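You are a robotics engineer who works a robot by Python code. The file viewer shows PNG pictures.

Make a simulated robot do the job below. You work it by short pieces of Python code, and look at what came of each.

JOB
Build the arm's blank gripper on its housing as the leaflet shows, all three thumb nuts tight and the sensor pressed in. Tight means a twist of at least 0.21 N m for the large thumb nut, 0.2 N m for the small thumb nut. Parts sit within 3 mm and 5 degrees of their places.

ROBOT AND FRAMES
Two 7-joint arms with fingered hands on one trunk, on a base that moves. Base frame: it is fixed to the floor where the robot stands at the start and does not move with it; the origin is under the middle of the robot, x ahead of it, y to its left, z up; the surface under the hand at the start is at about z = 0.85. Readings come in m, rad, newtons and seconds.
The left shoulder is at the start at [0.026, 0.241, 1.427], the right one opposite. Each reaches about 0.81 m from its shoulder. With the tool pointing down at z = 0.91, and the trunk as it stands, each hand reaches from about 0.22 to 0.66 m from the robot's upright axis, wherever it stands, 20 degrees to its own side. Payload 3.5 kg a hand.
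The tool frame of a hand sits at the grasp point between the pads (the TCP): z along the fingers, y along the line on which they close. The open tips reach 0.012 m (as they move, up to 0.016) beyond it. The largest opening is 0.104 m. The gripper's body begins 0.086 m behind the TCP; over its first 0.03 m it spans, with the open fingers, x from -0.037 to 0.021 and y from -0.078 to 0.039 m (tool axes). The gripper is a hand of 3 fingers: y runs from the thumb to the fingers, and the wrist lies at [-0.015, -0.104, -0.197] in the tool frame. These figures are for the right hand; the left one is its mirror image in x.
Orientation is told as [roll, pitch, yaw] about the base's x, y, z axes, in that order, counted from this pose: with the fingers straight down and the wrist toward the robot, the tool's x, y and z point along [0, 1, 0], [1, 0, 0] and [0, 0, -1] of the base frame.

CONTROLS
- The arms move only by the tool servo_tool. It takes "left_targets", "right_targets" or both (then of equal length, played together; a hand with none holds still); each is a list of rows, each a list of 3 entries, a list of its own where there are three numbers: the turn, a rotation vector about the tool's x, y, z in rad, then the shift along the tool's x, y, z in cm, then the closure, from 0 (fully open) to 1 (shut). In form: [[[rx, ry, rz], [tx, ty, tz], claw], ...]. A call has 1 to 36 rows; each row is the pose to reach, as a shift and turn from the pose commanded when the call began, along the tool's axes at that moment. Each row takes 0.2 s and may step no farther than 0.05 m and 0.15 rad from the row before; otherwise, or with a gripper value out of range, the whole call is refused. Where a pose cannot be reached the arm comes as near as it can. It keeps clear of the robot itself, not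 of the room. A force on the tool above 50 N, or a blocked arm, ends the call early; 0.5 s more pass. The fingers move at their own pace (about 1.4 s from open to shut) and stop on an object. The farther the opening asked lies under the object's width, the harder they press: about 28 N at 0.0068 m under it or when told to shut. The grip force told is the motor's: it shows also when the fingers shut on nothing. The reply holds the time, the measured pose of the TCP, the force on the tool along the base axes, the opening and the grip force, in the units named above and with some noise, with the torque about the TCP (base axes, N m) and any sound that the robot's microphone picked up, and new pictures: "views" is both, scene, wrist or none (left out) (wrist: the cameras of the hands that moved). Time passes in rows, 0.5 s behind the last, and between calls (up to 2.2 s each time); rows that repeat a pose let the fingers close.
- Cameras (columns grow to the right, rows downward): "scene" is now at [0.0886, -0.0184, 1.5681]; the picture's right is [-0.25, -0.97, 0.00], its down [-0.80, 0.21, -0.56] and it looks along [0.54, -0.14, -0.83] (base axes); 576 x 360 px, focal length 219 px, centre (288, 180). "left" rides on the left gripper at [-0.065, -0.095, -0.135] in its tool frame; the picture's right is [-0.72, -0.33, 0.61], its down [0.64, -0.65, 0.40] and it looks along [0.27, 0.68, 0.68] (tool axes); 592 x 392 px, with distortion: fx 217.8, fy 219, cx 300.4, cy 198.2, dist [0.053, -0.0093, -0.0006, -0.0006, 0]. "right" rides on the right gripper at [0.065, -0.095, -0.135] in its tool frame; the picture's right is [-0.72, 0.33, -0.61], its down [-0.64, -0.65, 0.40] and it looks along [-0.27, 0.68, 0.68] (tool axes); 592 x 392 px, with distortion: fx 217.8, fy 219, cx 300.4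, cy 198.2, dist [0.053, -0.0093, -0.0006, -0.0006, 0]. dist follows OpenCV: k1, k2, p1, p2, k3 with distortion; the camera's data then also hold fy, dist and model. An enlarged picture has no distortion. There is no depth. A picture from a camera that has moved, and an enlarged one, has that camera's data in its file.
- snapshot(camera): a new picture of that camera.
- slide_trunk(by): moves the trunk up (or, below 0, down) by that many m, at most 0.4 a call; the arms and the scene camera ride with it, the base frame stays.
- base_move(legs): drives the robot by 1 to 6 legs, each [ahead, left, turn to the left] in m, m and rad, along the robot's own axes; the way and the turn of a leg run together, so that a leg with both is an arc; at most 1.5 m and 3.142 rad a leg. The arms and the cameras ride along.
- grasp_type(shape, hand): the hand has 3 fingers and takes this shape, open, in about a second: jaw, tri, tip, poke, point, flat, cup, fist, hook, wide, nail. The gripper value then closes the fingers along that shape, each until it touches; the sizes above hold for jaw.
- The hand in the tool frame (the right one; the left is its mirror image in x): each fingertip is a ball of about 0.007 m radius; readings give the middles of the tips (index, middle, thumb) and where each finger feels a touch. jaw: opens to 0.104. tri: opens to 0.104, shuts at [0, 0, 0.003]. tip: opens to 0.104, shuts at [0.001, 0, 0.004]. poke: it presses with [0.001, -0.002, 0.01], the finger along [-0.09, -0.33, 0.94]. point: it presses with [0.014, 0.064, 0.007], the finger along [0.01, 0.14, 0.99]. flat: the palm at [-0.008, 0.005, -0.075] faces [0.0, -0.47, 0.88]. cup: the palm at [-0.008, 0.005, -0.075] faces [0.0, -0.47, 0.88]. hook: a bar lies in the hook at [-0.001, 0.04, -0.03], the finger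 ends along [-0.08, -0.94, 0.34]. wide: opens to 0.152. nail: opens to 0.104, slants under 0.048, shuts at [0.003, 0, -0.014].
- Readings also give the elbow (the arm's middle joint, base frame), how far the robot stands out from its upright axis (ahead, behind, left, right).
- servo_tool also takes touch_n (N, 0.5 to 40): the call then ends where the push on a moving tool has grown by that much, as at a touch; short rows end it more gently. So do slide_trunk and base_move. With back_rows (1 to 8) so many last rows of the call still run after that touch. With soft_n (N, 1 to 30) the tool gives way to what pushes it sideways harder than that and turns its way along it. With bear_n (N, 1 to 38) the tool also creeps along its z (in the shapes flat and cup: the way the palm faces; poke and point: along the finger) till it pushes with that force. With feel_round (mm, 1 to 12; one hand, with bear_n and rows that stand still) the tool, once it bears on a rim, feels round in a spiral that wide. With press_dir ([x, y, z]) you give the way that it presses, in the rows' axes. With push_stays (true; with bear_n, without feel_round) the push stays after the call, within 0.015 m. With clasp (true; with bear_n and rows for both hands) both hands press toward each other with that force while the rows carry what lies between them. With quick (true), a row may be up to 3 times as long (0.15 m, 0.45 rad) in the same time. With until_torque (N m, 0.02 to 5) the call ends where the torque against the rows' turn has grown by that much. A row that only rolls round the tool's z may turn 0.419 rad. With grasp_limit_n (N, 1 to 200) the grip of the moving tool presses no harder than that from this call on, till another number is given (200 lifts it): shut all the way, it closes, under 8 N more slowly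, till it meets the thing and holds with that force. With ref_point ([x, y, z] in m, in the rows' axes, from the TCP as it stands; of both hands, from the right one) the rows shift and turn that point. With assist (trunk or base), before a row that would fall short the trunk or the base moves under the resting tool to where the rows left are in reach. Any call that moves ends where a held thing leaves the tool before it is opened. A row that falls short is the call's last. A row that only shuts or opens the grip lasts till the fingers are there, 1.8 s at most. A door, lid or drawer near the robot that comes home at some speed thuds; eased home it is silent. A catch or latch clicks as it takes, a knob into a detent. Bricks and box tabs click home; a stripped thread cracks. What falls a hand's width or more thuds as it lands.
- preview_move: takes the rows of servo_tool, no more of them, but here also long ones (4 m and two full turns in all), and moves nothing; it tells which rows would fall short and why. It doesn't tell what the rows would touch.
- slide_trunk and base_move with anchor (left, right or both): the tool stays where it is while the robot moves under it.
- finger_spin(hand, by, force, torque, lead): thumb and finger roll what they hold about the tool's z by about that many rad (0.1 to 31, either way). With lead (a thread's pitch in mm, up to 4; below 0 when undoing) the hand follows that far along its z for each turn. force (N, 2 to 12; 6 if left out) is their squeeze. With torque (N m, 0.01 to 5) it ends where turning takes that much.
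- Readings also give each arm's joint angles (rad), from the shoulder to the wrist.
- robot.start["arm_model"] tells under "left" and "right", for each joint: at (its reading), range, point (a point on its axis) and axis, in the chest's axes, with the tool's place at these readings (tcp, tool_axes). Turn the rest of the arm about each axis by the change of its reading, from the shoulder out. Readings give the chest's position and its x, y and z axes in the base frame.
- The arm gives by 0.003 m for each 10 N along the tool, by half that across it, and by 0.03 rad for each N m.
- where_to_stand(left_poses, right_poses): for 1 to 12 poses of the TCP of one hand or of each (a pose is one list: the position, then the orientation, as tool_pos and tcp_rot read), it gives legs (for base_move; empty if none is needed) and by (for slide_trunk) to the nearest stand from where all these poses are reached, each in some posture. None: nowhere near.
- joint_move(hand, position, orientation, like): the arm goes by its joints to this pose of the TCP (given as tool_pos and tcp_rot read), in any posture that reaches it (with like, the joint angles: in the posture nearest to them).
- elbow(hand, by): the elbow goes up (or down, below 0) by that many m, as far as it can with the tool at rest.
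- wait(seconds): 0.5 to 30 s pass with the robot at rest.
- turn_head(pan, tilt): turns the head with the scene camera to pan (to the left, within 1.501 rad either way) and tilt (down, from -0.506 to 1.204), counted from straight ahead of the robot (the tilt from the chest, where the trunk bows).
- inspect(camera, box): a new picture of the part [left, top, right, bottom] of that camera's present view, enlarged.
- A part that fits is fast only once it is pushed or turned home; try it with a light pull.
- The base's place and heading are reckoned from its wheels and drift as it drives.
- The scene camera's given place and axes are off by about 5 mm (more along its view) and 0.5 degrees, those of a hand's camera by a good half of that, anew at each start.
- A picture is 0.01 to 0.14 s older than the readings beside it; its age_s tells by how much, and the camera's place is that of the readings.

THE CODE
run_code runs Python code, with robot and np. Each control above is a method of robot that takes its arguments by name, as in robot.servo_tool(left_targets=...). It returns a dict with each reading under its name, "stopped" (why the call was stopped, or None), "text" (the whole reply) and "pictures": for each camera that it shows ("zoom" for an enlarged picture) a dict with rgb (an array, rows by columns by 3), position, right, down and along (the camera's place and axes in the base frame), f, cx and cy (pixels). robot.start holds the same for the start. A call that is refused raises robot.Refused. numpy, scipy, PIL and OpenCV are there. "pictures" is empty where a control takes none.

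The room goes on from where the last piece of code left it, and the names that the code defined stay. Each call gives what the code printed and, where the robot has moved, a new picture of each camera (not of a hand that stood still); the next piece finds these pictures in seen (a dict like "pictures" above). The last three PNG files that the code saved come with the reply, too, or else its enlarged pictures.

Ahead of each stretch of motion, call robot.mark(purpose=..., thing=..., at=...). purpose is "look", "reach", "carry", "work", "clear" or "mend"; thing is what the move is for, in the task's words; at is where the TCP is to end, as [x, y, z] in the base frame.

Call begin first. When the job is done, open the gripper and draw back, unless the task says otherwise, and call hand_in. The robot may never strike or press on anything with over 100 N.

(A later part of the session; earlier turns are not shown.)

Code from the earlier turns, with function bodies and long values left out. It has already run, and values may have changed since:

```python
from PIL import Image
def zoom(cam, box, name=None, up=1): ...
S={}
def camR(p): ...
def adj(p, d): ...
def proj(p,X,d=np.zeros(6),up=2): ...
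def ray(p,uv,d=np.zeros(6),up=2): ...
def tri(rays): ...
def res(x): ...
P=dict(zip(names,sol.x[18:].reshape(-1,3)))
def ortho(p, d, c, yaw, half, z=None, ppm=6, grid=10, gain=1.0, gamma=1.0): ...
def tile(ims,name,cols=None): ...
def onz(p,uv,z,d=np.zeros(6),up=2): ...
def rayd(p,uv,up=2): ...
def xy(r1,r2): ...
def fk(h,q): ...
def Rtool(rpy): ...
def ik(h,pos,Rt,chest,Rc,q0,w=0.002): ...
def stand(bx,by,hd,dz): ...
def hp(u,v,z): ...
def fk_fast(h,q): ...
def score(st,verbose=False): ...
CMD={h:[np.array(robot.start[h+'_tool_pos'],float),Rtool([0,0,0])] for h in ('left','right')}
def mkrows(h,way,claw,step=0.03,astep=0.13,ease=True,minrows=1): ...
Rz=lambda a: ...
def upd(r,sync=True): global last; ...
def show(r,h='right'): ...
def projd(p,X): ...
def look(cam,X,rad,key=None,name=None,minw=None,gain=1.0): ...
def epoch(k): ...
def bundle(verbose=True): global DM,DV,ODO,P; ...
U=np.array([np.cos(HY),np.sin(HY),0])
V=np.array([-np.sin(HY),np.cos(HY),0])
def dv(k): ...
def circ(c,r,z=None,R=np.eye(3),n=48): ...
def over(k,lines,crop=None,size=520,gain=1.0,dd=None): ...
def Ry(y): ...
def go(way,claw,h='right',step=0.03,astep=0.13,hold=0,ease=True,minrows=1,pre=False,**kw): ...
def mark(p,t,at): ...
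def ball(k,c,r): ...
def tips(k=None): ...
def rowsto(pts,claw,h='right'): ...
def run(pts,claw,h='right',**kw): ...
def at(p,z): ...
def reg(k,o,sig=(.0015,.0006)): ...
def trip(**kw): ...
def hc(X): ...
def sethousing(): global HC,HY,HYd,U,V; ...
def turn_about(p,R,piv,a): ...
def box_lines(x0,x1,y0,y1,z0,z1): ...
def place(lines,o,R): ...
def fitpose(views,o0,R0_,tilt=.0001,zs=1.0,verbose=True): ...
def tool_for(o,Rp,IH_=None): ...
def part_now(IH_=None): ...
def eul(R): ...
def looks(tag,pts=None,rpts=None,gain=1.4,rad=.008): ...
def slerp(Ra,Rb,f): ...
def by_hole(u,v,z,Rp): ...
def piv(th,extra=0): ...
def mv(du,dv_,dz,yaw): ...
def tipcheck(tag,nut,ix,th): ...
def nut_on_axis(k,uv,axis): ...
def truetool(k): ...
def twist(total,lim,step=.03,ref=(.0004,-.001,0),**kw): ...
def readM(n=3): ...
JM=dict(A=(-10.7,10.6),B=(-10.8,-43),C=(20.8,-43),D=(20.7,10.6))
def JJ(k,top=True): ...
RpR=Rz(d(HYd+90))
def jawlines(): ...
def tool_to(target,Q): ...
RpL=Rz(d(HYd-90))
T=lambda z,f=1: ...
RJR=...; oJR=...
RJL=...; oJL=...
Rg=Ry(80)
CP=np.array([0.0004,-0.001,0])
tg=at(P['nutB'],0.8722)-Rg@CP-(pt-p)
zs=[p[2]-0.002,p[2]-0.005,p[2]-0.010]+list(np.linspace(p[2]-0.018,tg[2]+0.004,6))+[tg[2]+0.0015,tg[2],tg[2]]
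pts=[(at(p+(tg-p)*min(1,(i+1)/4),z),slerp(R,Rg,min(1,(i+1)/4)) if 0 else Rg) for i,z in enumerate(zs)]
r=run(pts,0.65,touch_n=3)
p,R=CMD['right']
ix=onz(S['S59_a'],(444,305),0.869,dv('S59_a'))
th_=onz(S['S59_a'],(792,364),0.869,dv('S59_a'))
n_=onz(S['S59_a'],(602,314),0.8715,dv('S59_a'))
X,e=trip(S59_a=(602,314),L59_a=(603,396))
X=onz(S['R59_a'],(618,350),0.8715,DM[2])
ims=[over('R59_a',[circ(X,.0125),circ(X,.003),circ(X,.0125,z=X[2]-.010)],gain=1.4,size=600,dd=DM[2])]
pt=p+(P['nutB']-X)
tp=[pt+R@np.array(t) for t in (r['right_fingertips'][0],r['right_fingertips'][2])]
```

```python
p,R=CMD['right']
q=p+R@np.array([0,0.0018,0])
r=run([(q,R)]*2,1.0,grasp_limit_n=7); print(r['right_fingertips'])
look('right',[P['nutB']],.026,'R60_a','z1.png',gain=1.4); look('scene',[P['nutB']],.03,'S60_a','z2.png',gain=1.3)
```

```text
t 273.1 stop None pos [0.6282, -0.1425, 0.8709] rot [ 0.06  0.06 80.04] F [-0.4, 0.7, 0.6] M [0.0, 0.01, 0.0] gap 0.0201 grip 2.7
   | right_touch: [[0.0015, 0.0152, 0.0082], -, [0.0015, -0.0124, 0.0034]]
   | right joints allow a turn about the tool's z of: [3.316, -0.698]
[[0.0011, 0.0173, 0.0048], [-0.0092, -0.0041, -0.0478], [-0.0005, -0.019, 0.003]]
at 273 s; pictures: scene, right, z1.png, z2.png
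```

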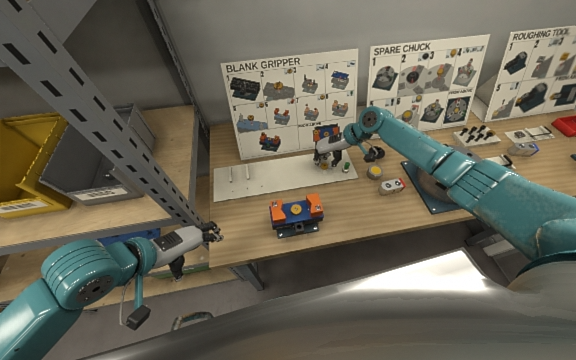

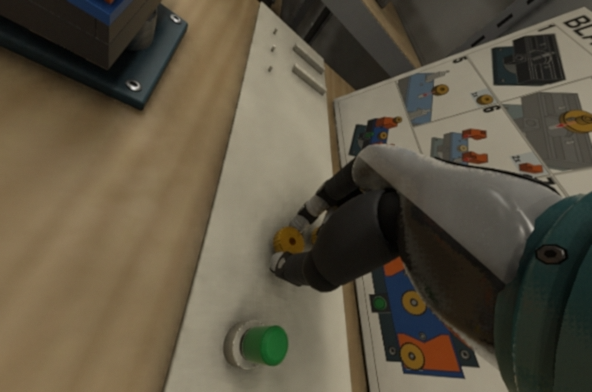

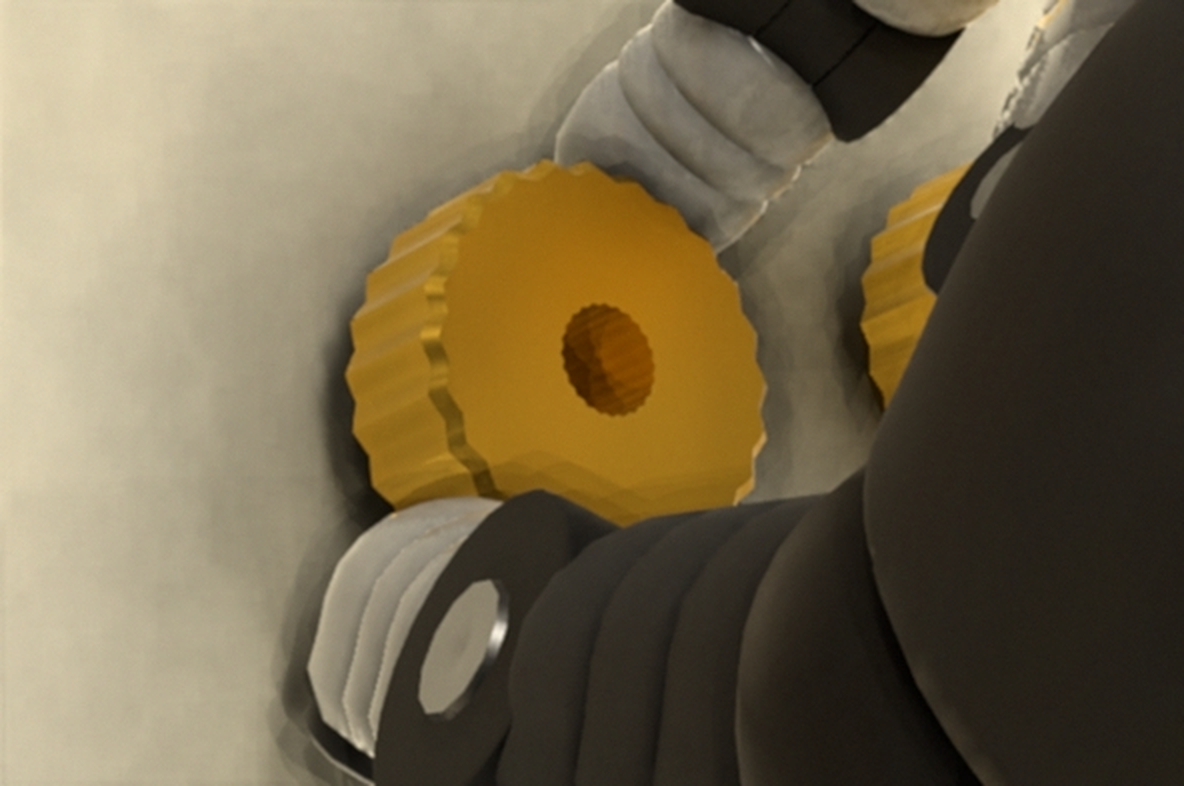

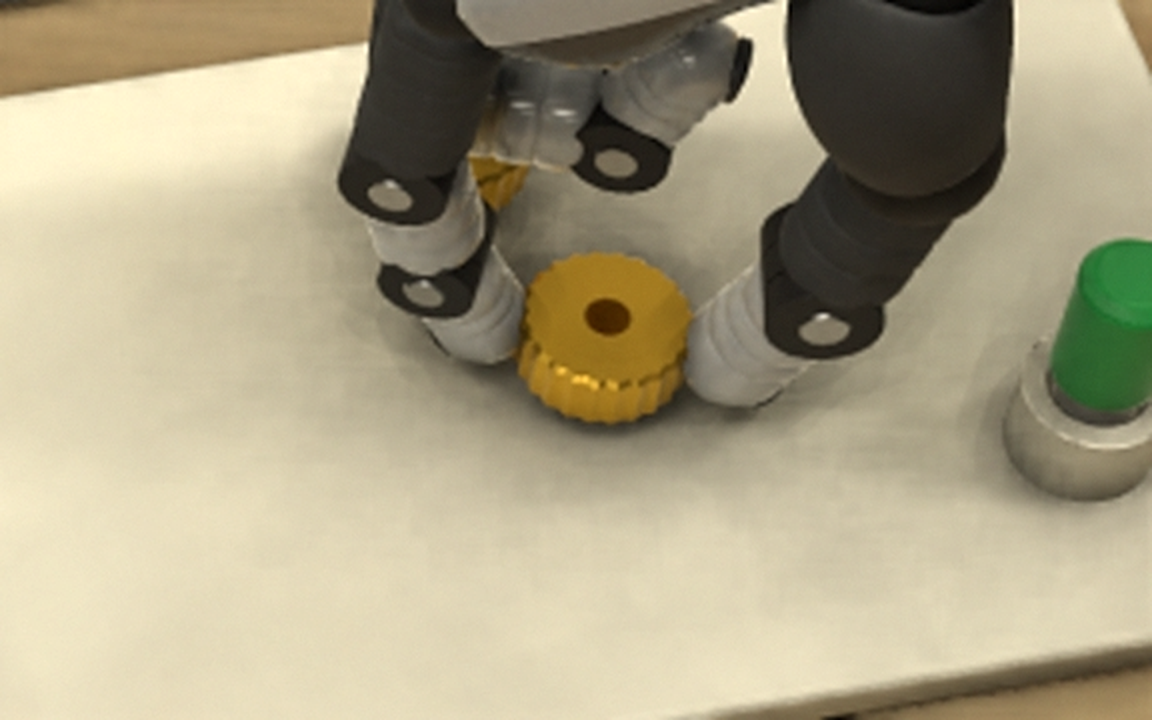

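```python
p,R=CMD['right']
Rh=Ry(55); th=at(P['PL'],0.9775)-Rh@CP+np.array([0.0012,0,0])
mark('carry','small thumb nut (left)',at(th,0.965))
way=[(p+[0,0,0.004],R),(p+[-0.002,0.001,0.035],R),(np.array([0.570,-0.098,0.965]),Ry(72)),(np.array([0.480,-0.028,0.982]),Ry(60)),(th,Rh)]
r=go(way,1.0,pre=True,hold=1); print(r['right_fingertips'])
N0=at(P['PL'],0.970)
looks(61,[N0,P['PL']-[0,0,.013],N0+[0,0,.008]],gain=1.4,rad=.022)
```

```text
t 275.7 stop None pos [0.4377, 0.0085, 0.9765] rot [-0.06  0.34 55.12] F [0.1, -0.7, -1.0] M [-0.03, -0.04, -0.01] gap 0.0169 grip 6.8
   | right_touch: [[0.0, 0.0115, 0.0043], -, [0.0015, -0.0114, 0.0042]]
   | right joints allow a turn about the tool's z of: [1.047, -3.84]
[[0.0001, 0.0153, 0.0037], [-0.0088, -0.0034, -0.0589], [-0.0003, -0.0187, 0.0038]]
at 276 s; pictures: scene, right, z1.png, z2.png, z3.png
```

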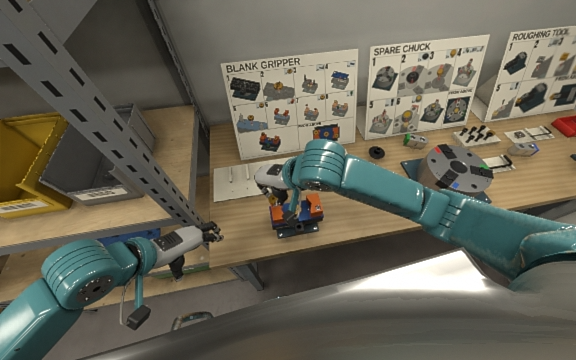

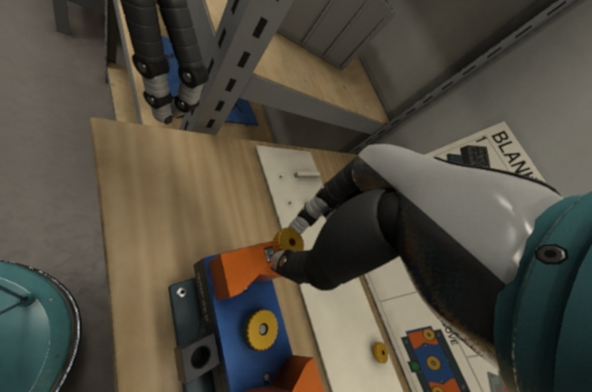

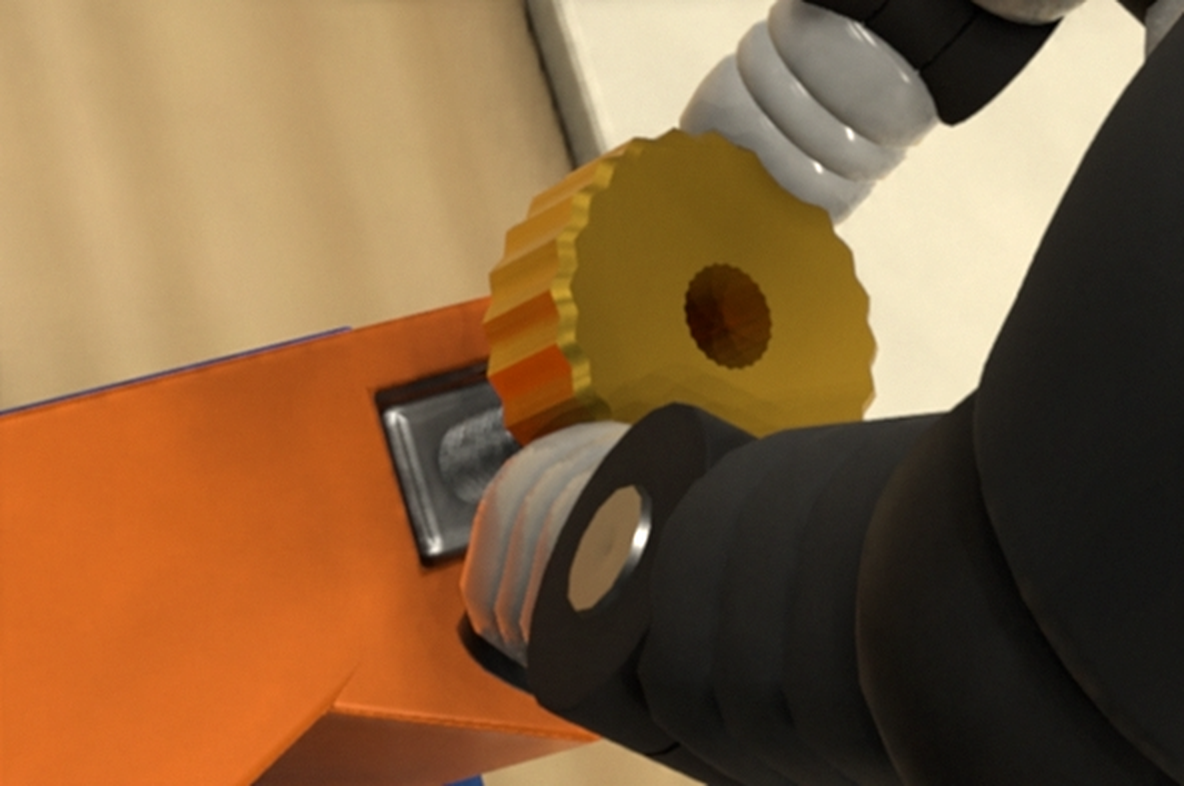

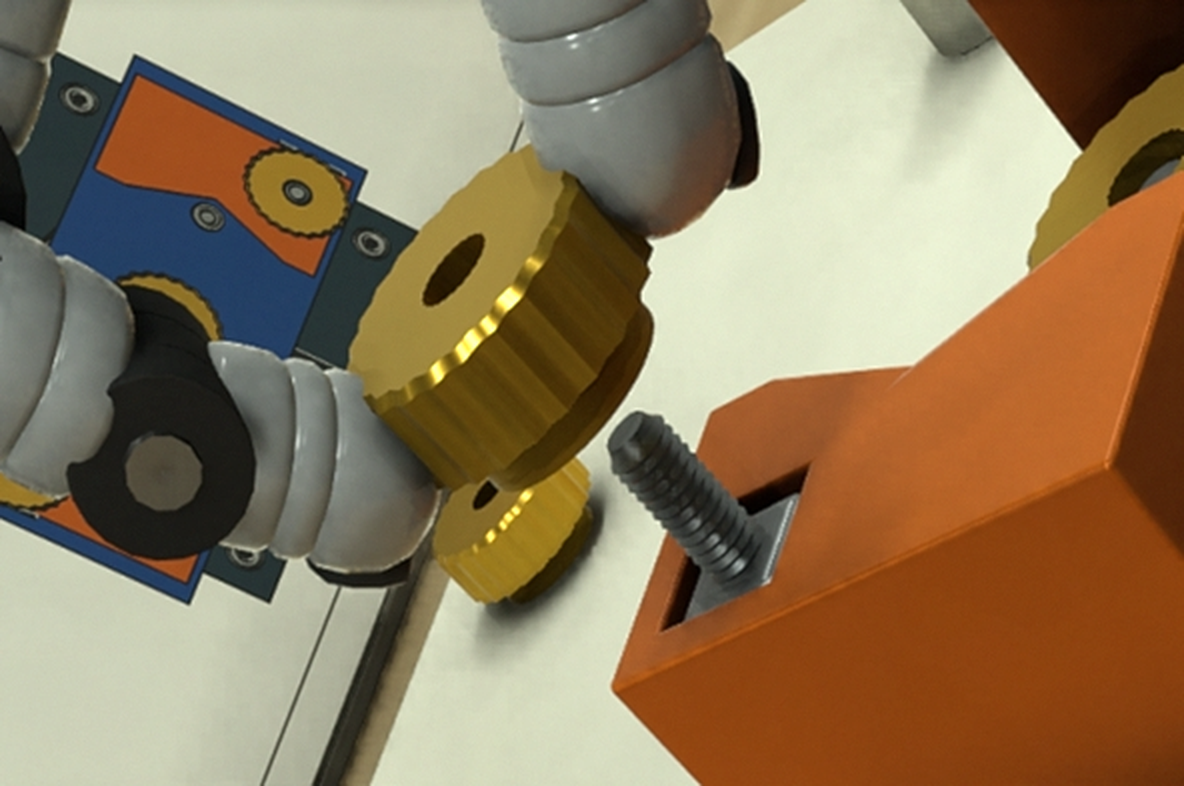

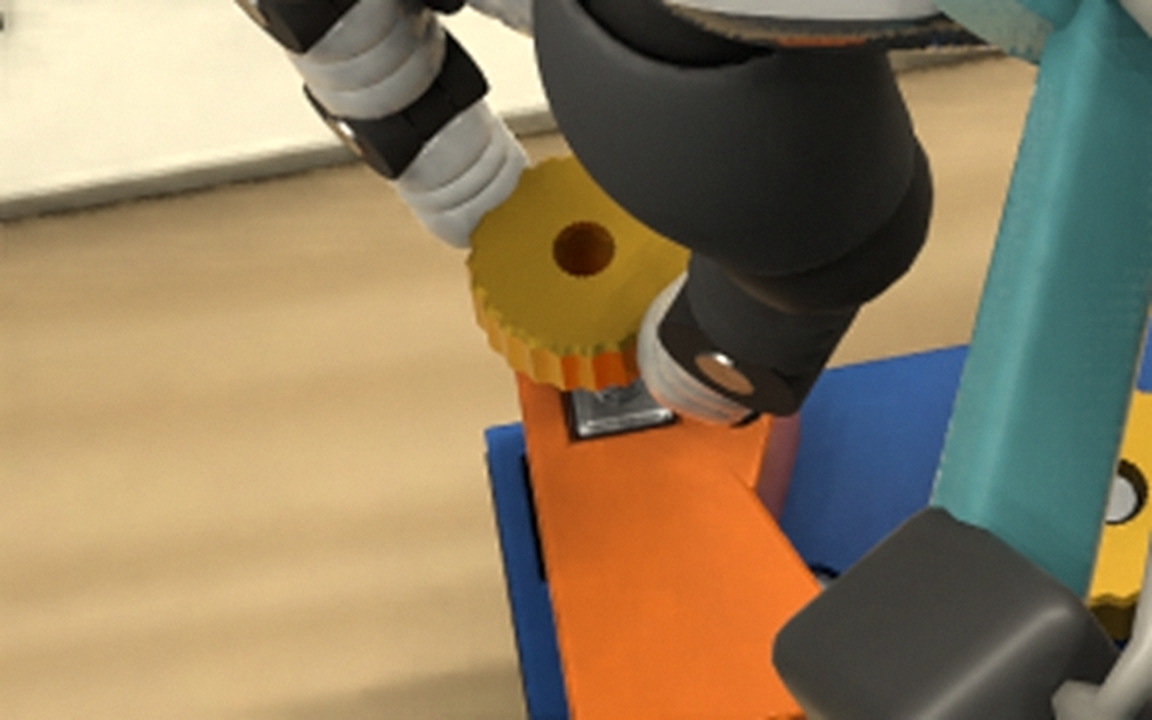

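```python
for nm,(o,Rr) in dict(JL=(oJL,RJL),JR=(oJR,RJR)).items():
    for k in 'ABCD': P[nm+k]=o+Rr@np.array([*JM[k],0])/1000
    for k,(x,y) in dict(a=(-1,1),b=(-1,-1),c=(1,-1),d=(1,1)).items(): P[nm+'h'+k]=o+Rr@np.array([6.2*x,6.2*y,0])/1000
reg('L61_a',dict(PL=(628,431),JLA=(611,686),JLB=(1110,467),JLD=(710,414),JLha=(658,633),JLhc=(810,463)))
reg('S61_a',dict(cvFL=(484,430),JLhb=(571,442)))
look('right',[P['JLB'],P['JLA'],P['sock'],P['stud'],P['scrL'],N0],.01,'R61_b','z1.png',gain=1.4)
X,e=trip(L61_a=(454,269),S61_a=(584,248)); print(hc(X),e,hc(P['PL']))
def nutlines(o,Rn=np.eye(3)):
    a=np.linspace(0,2*np.pi,49); c=lambda r,z:o+np.c_[r*np.cos(a),r*np.sin(a),z+0*a]/1000@Rn.T
    return [c(3.1,0),c(12.5,-.8),c(12.5,-10),c(9.5,-14)]
tile([over('L61_a',nutlines(X),gain=1.4,size=600),over('S61_a',nutlines(X),gain=1.4,size=600)],'z2.png')
```

```text
L61_a e [-0.0002  0.0014 -0.0005 -0.0001 -0.0003  0.0004] res [ 2.3  2.  18.6  2.4  4.7  5.1]
S61_a e [-0.0001  0.     -0.0001 -0.     -0.0001  0.    ] res [1.3 1.3]
[ 16.56  55.7  976.81] [1.5, 1.1] [ 16.24  53.81 958.1 ]
at 276 s; pictures: z1.png, z2.png
```

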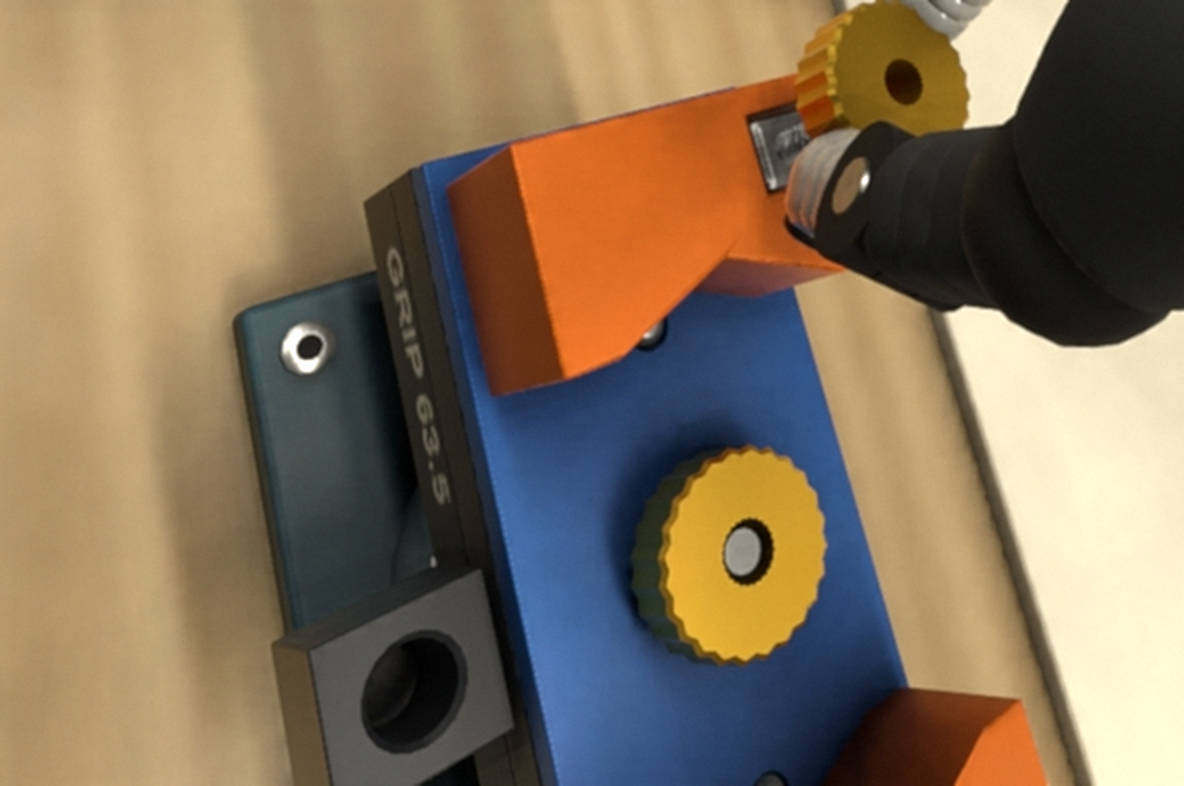

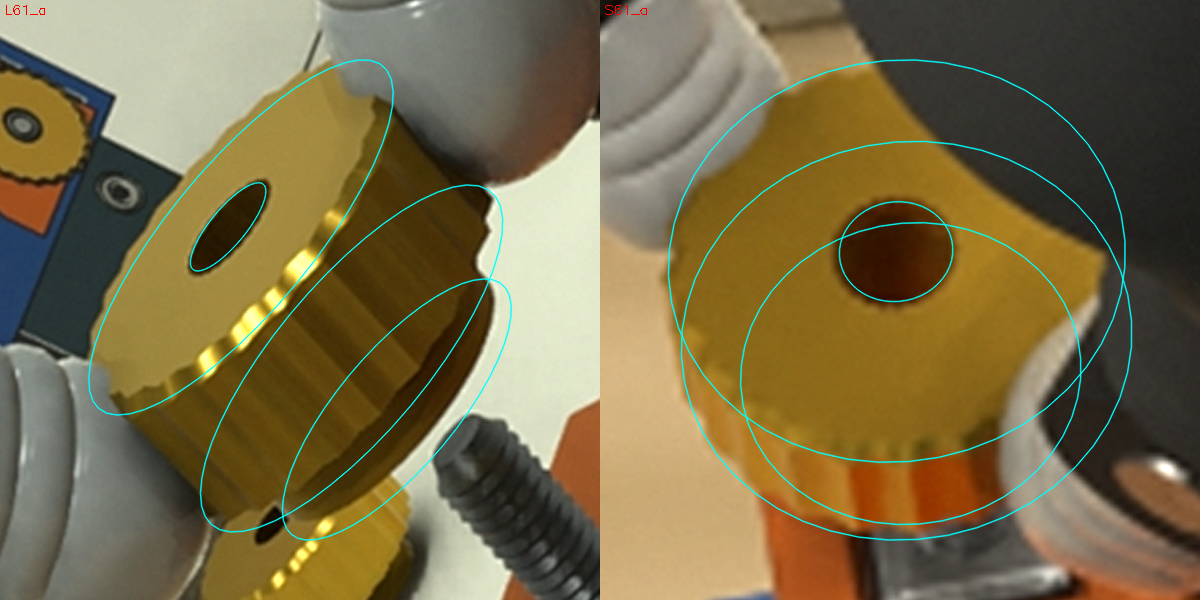

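```python
reg('R61_b',dict(scrL=(307,348),sock=(414,691),stud=(742,551),cvNL=(424,165),JLB=(511,145),JLC=(562,379),JLhb=(747,117),JLhc=(767,193)),sig=(.003,.002))
X,e=trip(L61_a=(454,269),S61_a=(584,248),R61_b=(903,82)); print(hc(X),e)
p,R=CMD['right']; pt,Rt=truetool('R61_b'); print('true-reading',(pt-p)*1000,'nut in tool',Rt.T@(X-pt)*1000)
def nutlines(o,Rn=np.eye(3)):
    a=np.linspace(0,2*np.pi,49); c=lambda r,z:o+np.c_[r*np.cos(a),r*np.sin(a),z+0*a]/1000@Rn.T
    return [c(3.2,0),c(12.5,-.8),c(12.5,-9.6),c(9.3,-13.4)]
X1=onz(S['R61_a'],(728,316),X[2],dv('R61_a')); X0=onz(S['R60_a'],(608,360),0.8715,DM[2]); X2=onz(S['L61_a'],(454,269),X[2],dv('L61_a'))
Xl=onz(S['L59_a'],(603,396),0.8712,dv('L59_a'))
tile([over('R60_a',nutlines(X0),gain=1.4,size=560,dd=DM[2]),over('R61_a',nutlines(X1),gain=1.4,size=560),over('L59_a',nutlines(Xl),gain=1.4,size=560),over('L61_a',nutlines(X2),gain=1.4,size=560)],'z2.png',cols=2)
```

```text
R61_b e [-0.0002 -0.0005  0.0031 -0.0001 -0.0016 -0.0007] res [0.7 0.4 1.4 7.  1.9 4.1 1.6 2.2]
[ 16.57  55.76 976.89] [2.5, 0.5, 1.0]
true-reading [-0.937   1.2136  0.9661] nut in tool [-0.7964 -3.2086  0.596 ]
at 276 s; pictures: z2.png
```

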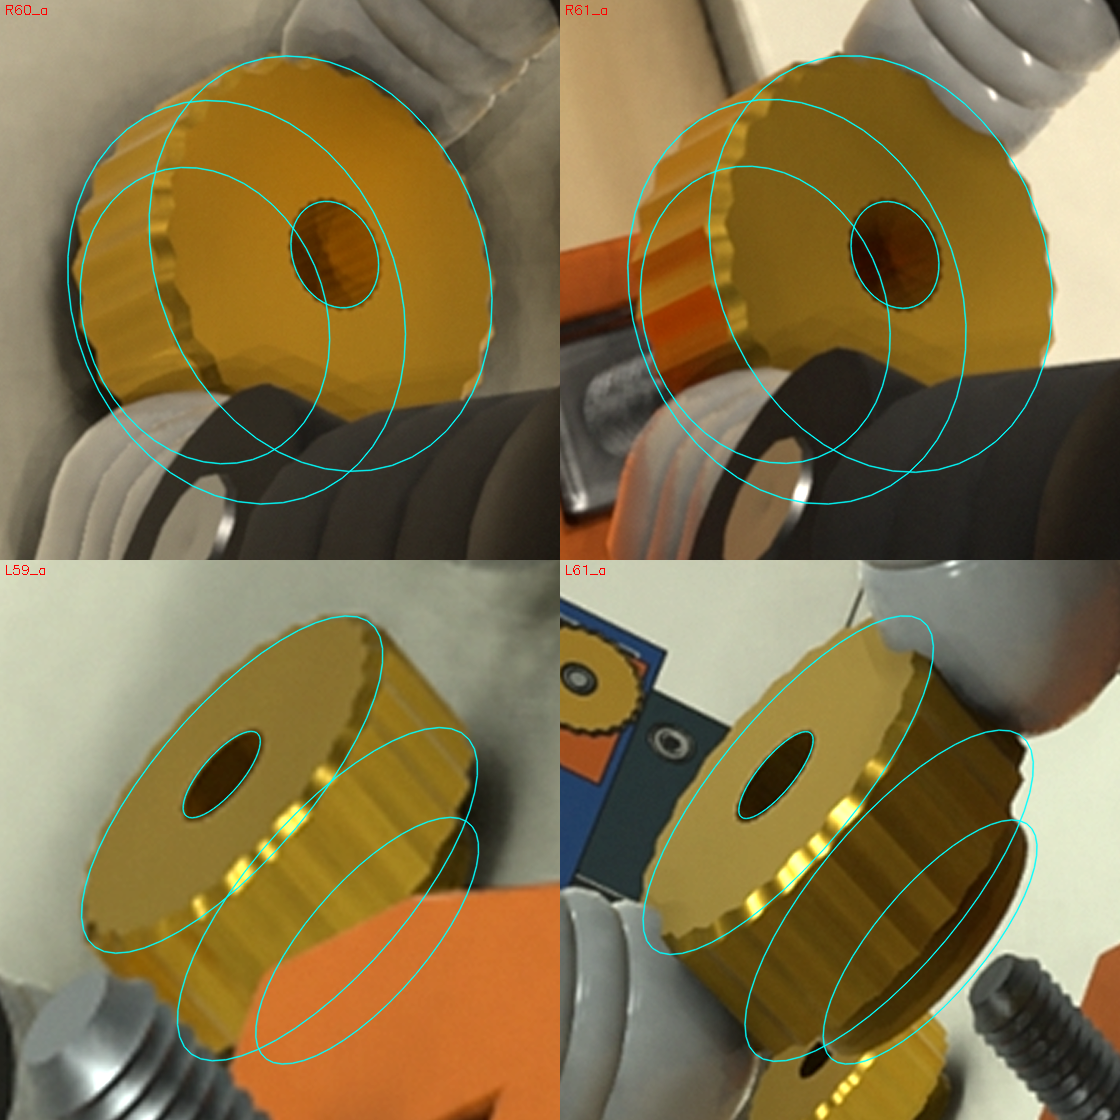

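```python
p,R=CMD['right']
dxy=at(P['PL']-X,0); print(dxy*1000)
zs=[0.0012,0.0028]+list(0.0028+np.arange(1,15)*0.001)
pts=[(p+dxy*min(1,(i+1)/2)-[0,0,z],R) for i,z in enumerate(zs)]
r=run(pts,1.0,touch_n=2.5); print('down',p[2]-CMD['right'][0][2],r['right_fingertips'])
N0=at(P['PL'],0.962)
looks(62,[N0,P['PL']-[0,0,.013],N0+[0,0,.008]],gain=1.4,rad=.022)
```

```text
[ 0.1346 -1.969   0.    ]
t 279.7 stop stopped in row 16 (right hand): the force on the tool changed by as much as was asked; the commanded pose now lies on the row's line, as far along as the tool got pos [0.4387, 0.0045, 0.9629] rot [ 0.    0.29 54.72] F [0.0, 0.3, 1.0] M [-0.01, 0.01, 0.04] gap 0.0168 grip 7.1
   | right_touch: [[0.0, 0.0108, 0.0047], -, [0.0011, -0.0118, 0.0031]]
   | right joints allow a turn about the tool's z of: [1.047, -3.84]
   | stopped in row 16 (right hand): the force on the tool changed by as much as was asked; the commanded pose now lies on the row's line, as far along as the tool got
down 0.013600000000000056 [[0.0001, 0.0153, 0.0037], [-0.0088, -0.0034, -0.0589], [-0.0003, -0.0187, 0.0038]]
at 280 s; pictures: scene, right, z1.png, z2.png, z3.png
```

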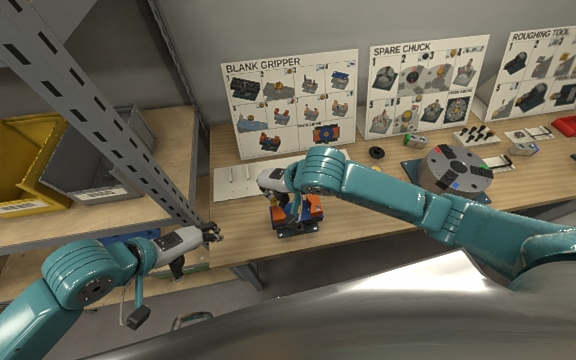

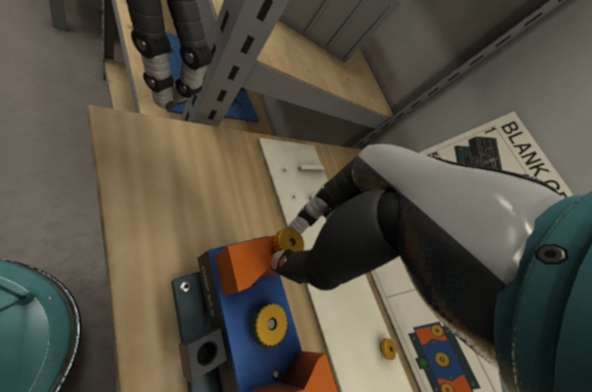

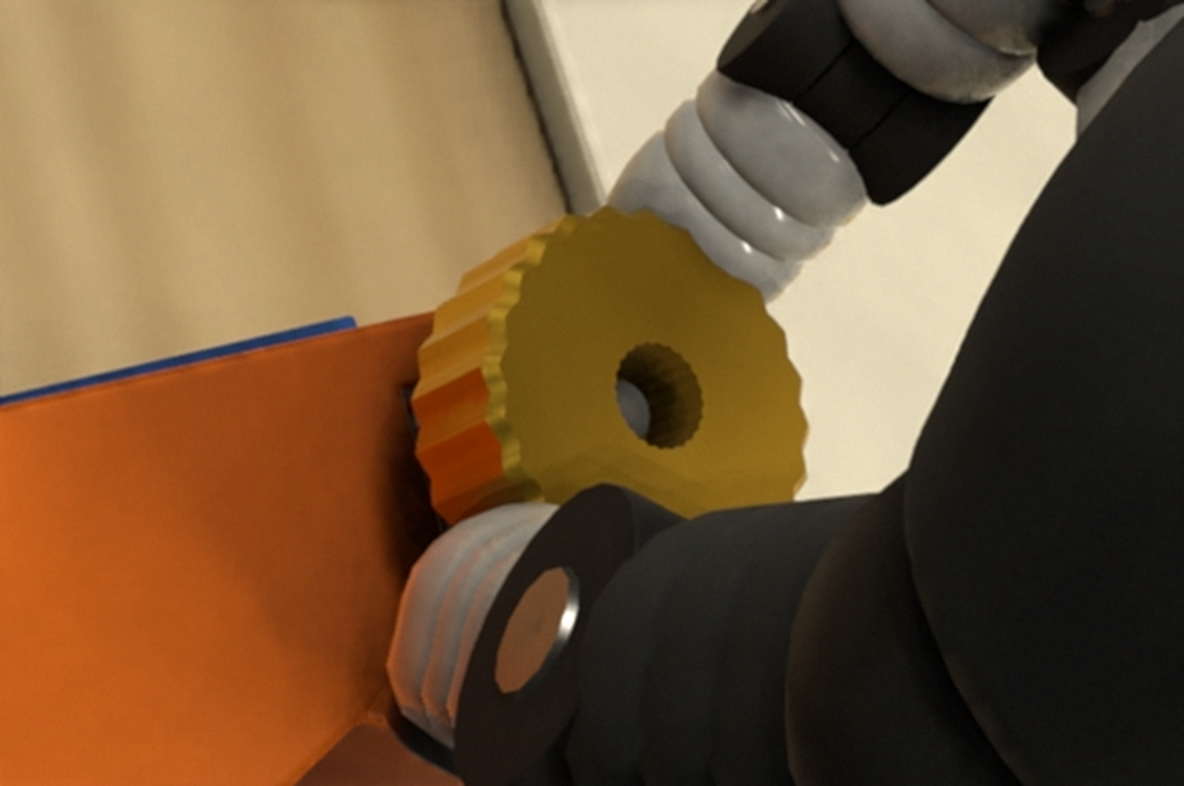

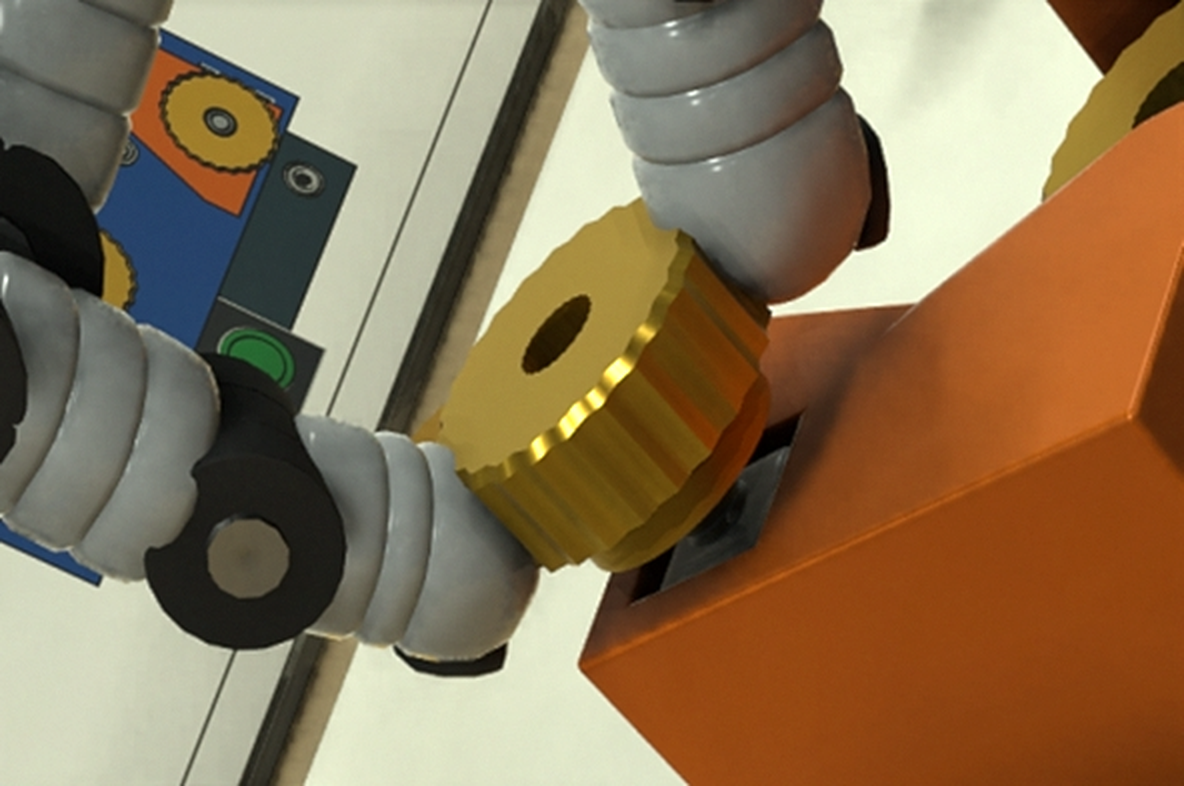

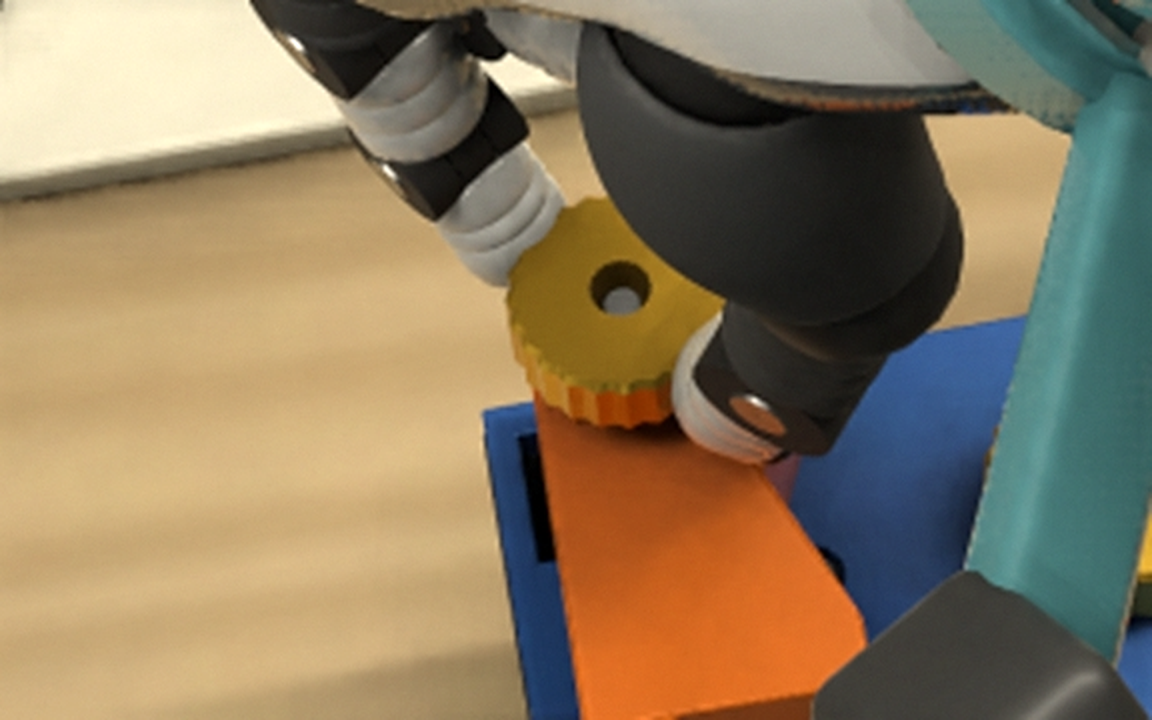

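```python
DV['L62']=dv('L61_a'); DV['S62']=dv('S61_a')
X,e=trip(L62_a=(556,334),S62_a=(620,286)); print('nut',hc(X),e)
for k,uv in [('S61_a',(549,600)),('S62_a',(567,600)),('S61_a',(563,700)),('S62_a',(580,700))]: print(k,hc(onz(S[k],uv,0.9455,dv(k))))
for k,uv in [('S61_a',(484,430)),('S62_a',(482,411))]: print(k,hc(onz(S[k],uv,0.9141,dv(k))))
for k,uv in [('L61_a',(611,686)),('L62_a',(578,665)),('L61_a',(1110,467)),('L62_a',(1132,417))]: print(k,hc(onz(S[k],uv,0.9455,dv(k))))
look('scene',[P['PL'],P['PR'],P['sock'],P['FR'],P['NL'],P['PL']+U*.015,P['PR']+U*.045-V*.012],.010,'S62_h','z1.png',gain=1.4)
look('right',[P['JLB'],P['JLA'],P['sock'],P['stud'],P['scrL'],N0],.01,'R62_b','z2.png',gain=1.4)
```

```text
nut [ 16.69  52.28 962.29] [2.6, 1.7]
S61_a [ -8.76  65.48 945.5 ]
S62_a [-11.4   63.68 945.5 ]
S61_a [-20.75  65.77 945.5 ]
S62_a [-23.31  64.1  945.5 ]
S61_a [ 29.23  69.58 914.1 ]
S62_a [ 29.27  69.59 914.1 ]
L61_a [ 26.91  64.28 945.5 ]
L62_a [ 26.79  63.11 945.5 ]
L61_a [-28.64  67.48 945.5 ]
L62_a [-27.99  65.93 945.5 ]
at 280 s; pictures: z1.png, z2.png
```

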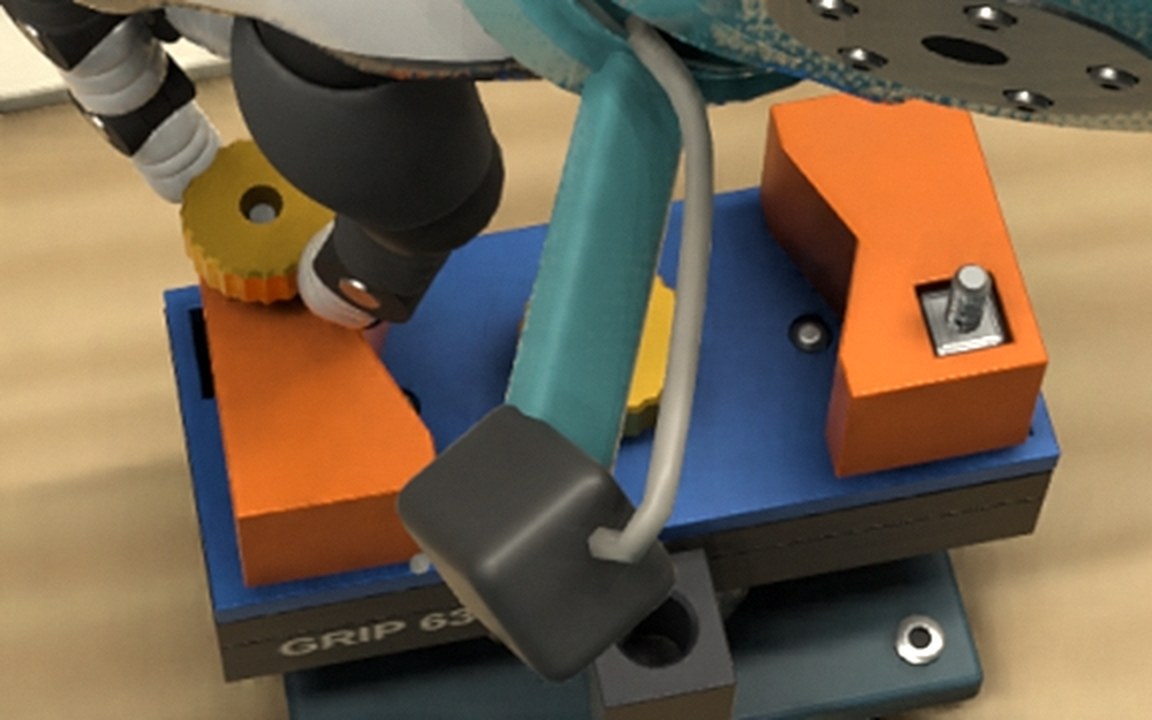

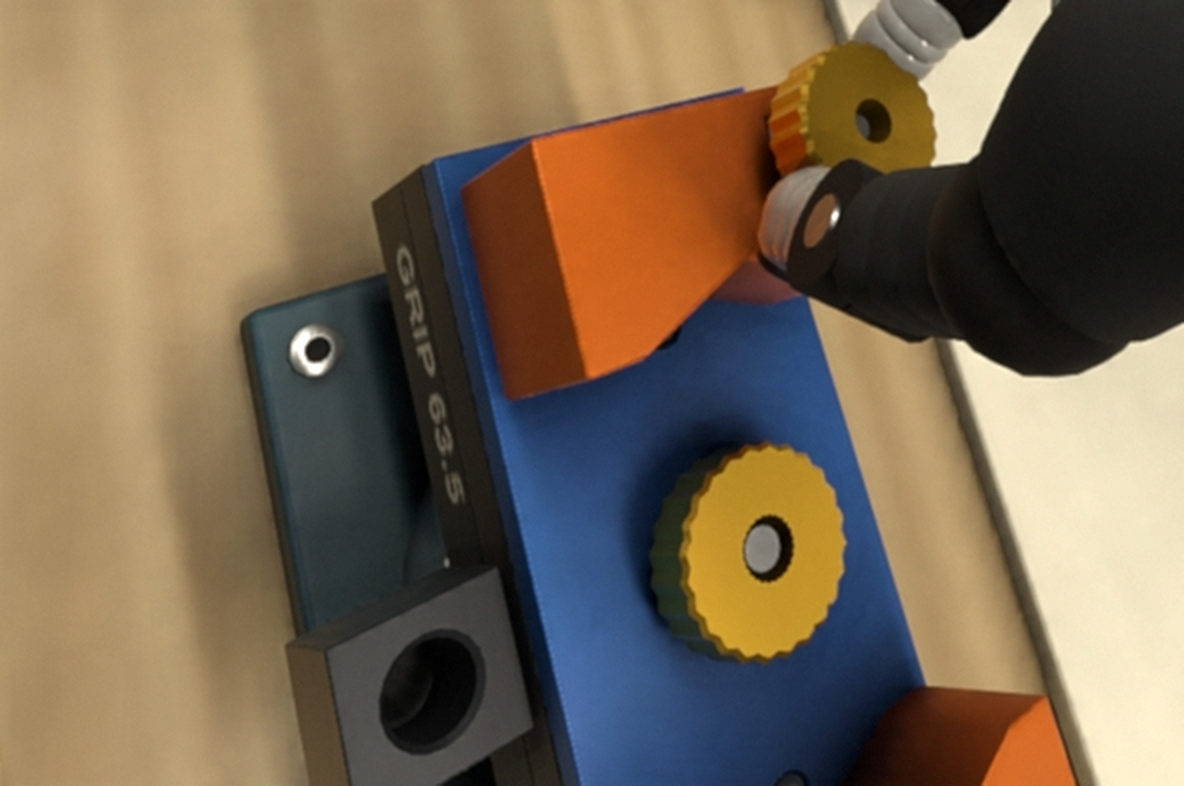

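```python
p,R=CMD['right']
mark('work','small thumb nut (left)',p+V*0.0016-[0,0,.003])
r=run([(p+V*0.0008-U*0.0002,R),(p+V*0.0016-U*0.0004,R)],1.0)
r=upd(robot.finger_spin(hand='right',by=18.0,force=6,torque=0.05,lead=1.0)); show(r); print(r['right_fingertips'])
N0=at(P['PL'],0.958)
looks(63,[N0,P['PL']-[0,0,.013],N0+[0,0,.008]],gain=1.4,rad=.024)
```

```text
t 280.3 stop None pos [0.4373, 0.0055, 0.9619] rot [-0.17  0.11 54.6 ] F [1.2, -0.1, 0.5] M [-0.01, -0.04, -0.01] gap 0.0164 grip 6.6
   | right_touch: [[0.0002, 0.0113, 0.0036], -, [0.0001, -0.0123, 0.0028]]
   | right joints allow a turn about the tool's z of: [1.047, -3.84]
t 333.8 stop None pos [0.4369, 0.0054, 0.9595] rot [-0.06  0.17 54.6 ] F [-0.5, 0.4, 0.3] M [0.01, -0.01, 0.02] gap 0.0262 grip 0.0
   | fingers rolled: 17.994
   | strokes: 27
[[0.0058, 0.0201, 0.0038], [-0.0089, -0.0022, -0.0521], [-0.0058, -0.021, 0.0031]]
at 334 s; pictures: scene, right, z1.png, z2.png, z3.png
```

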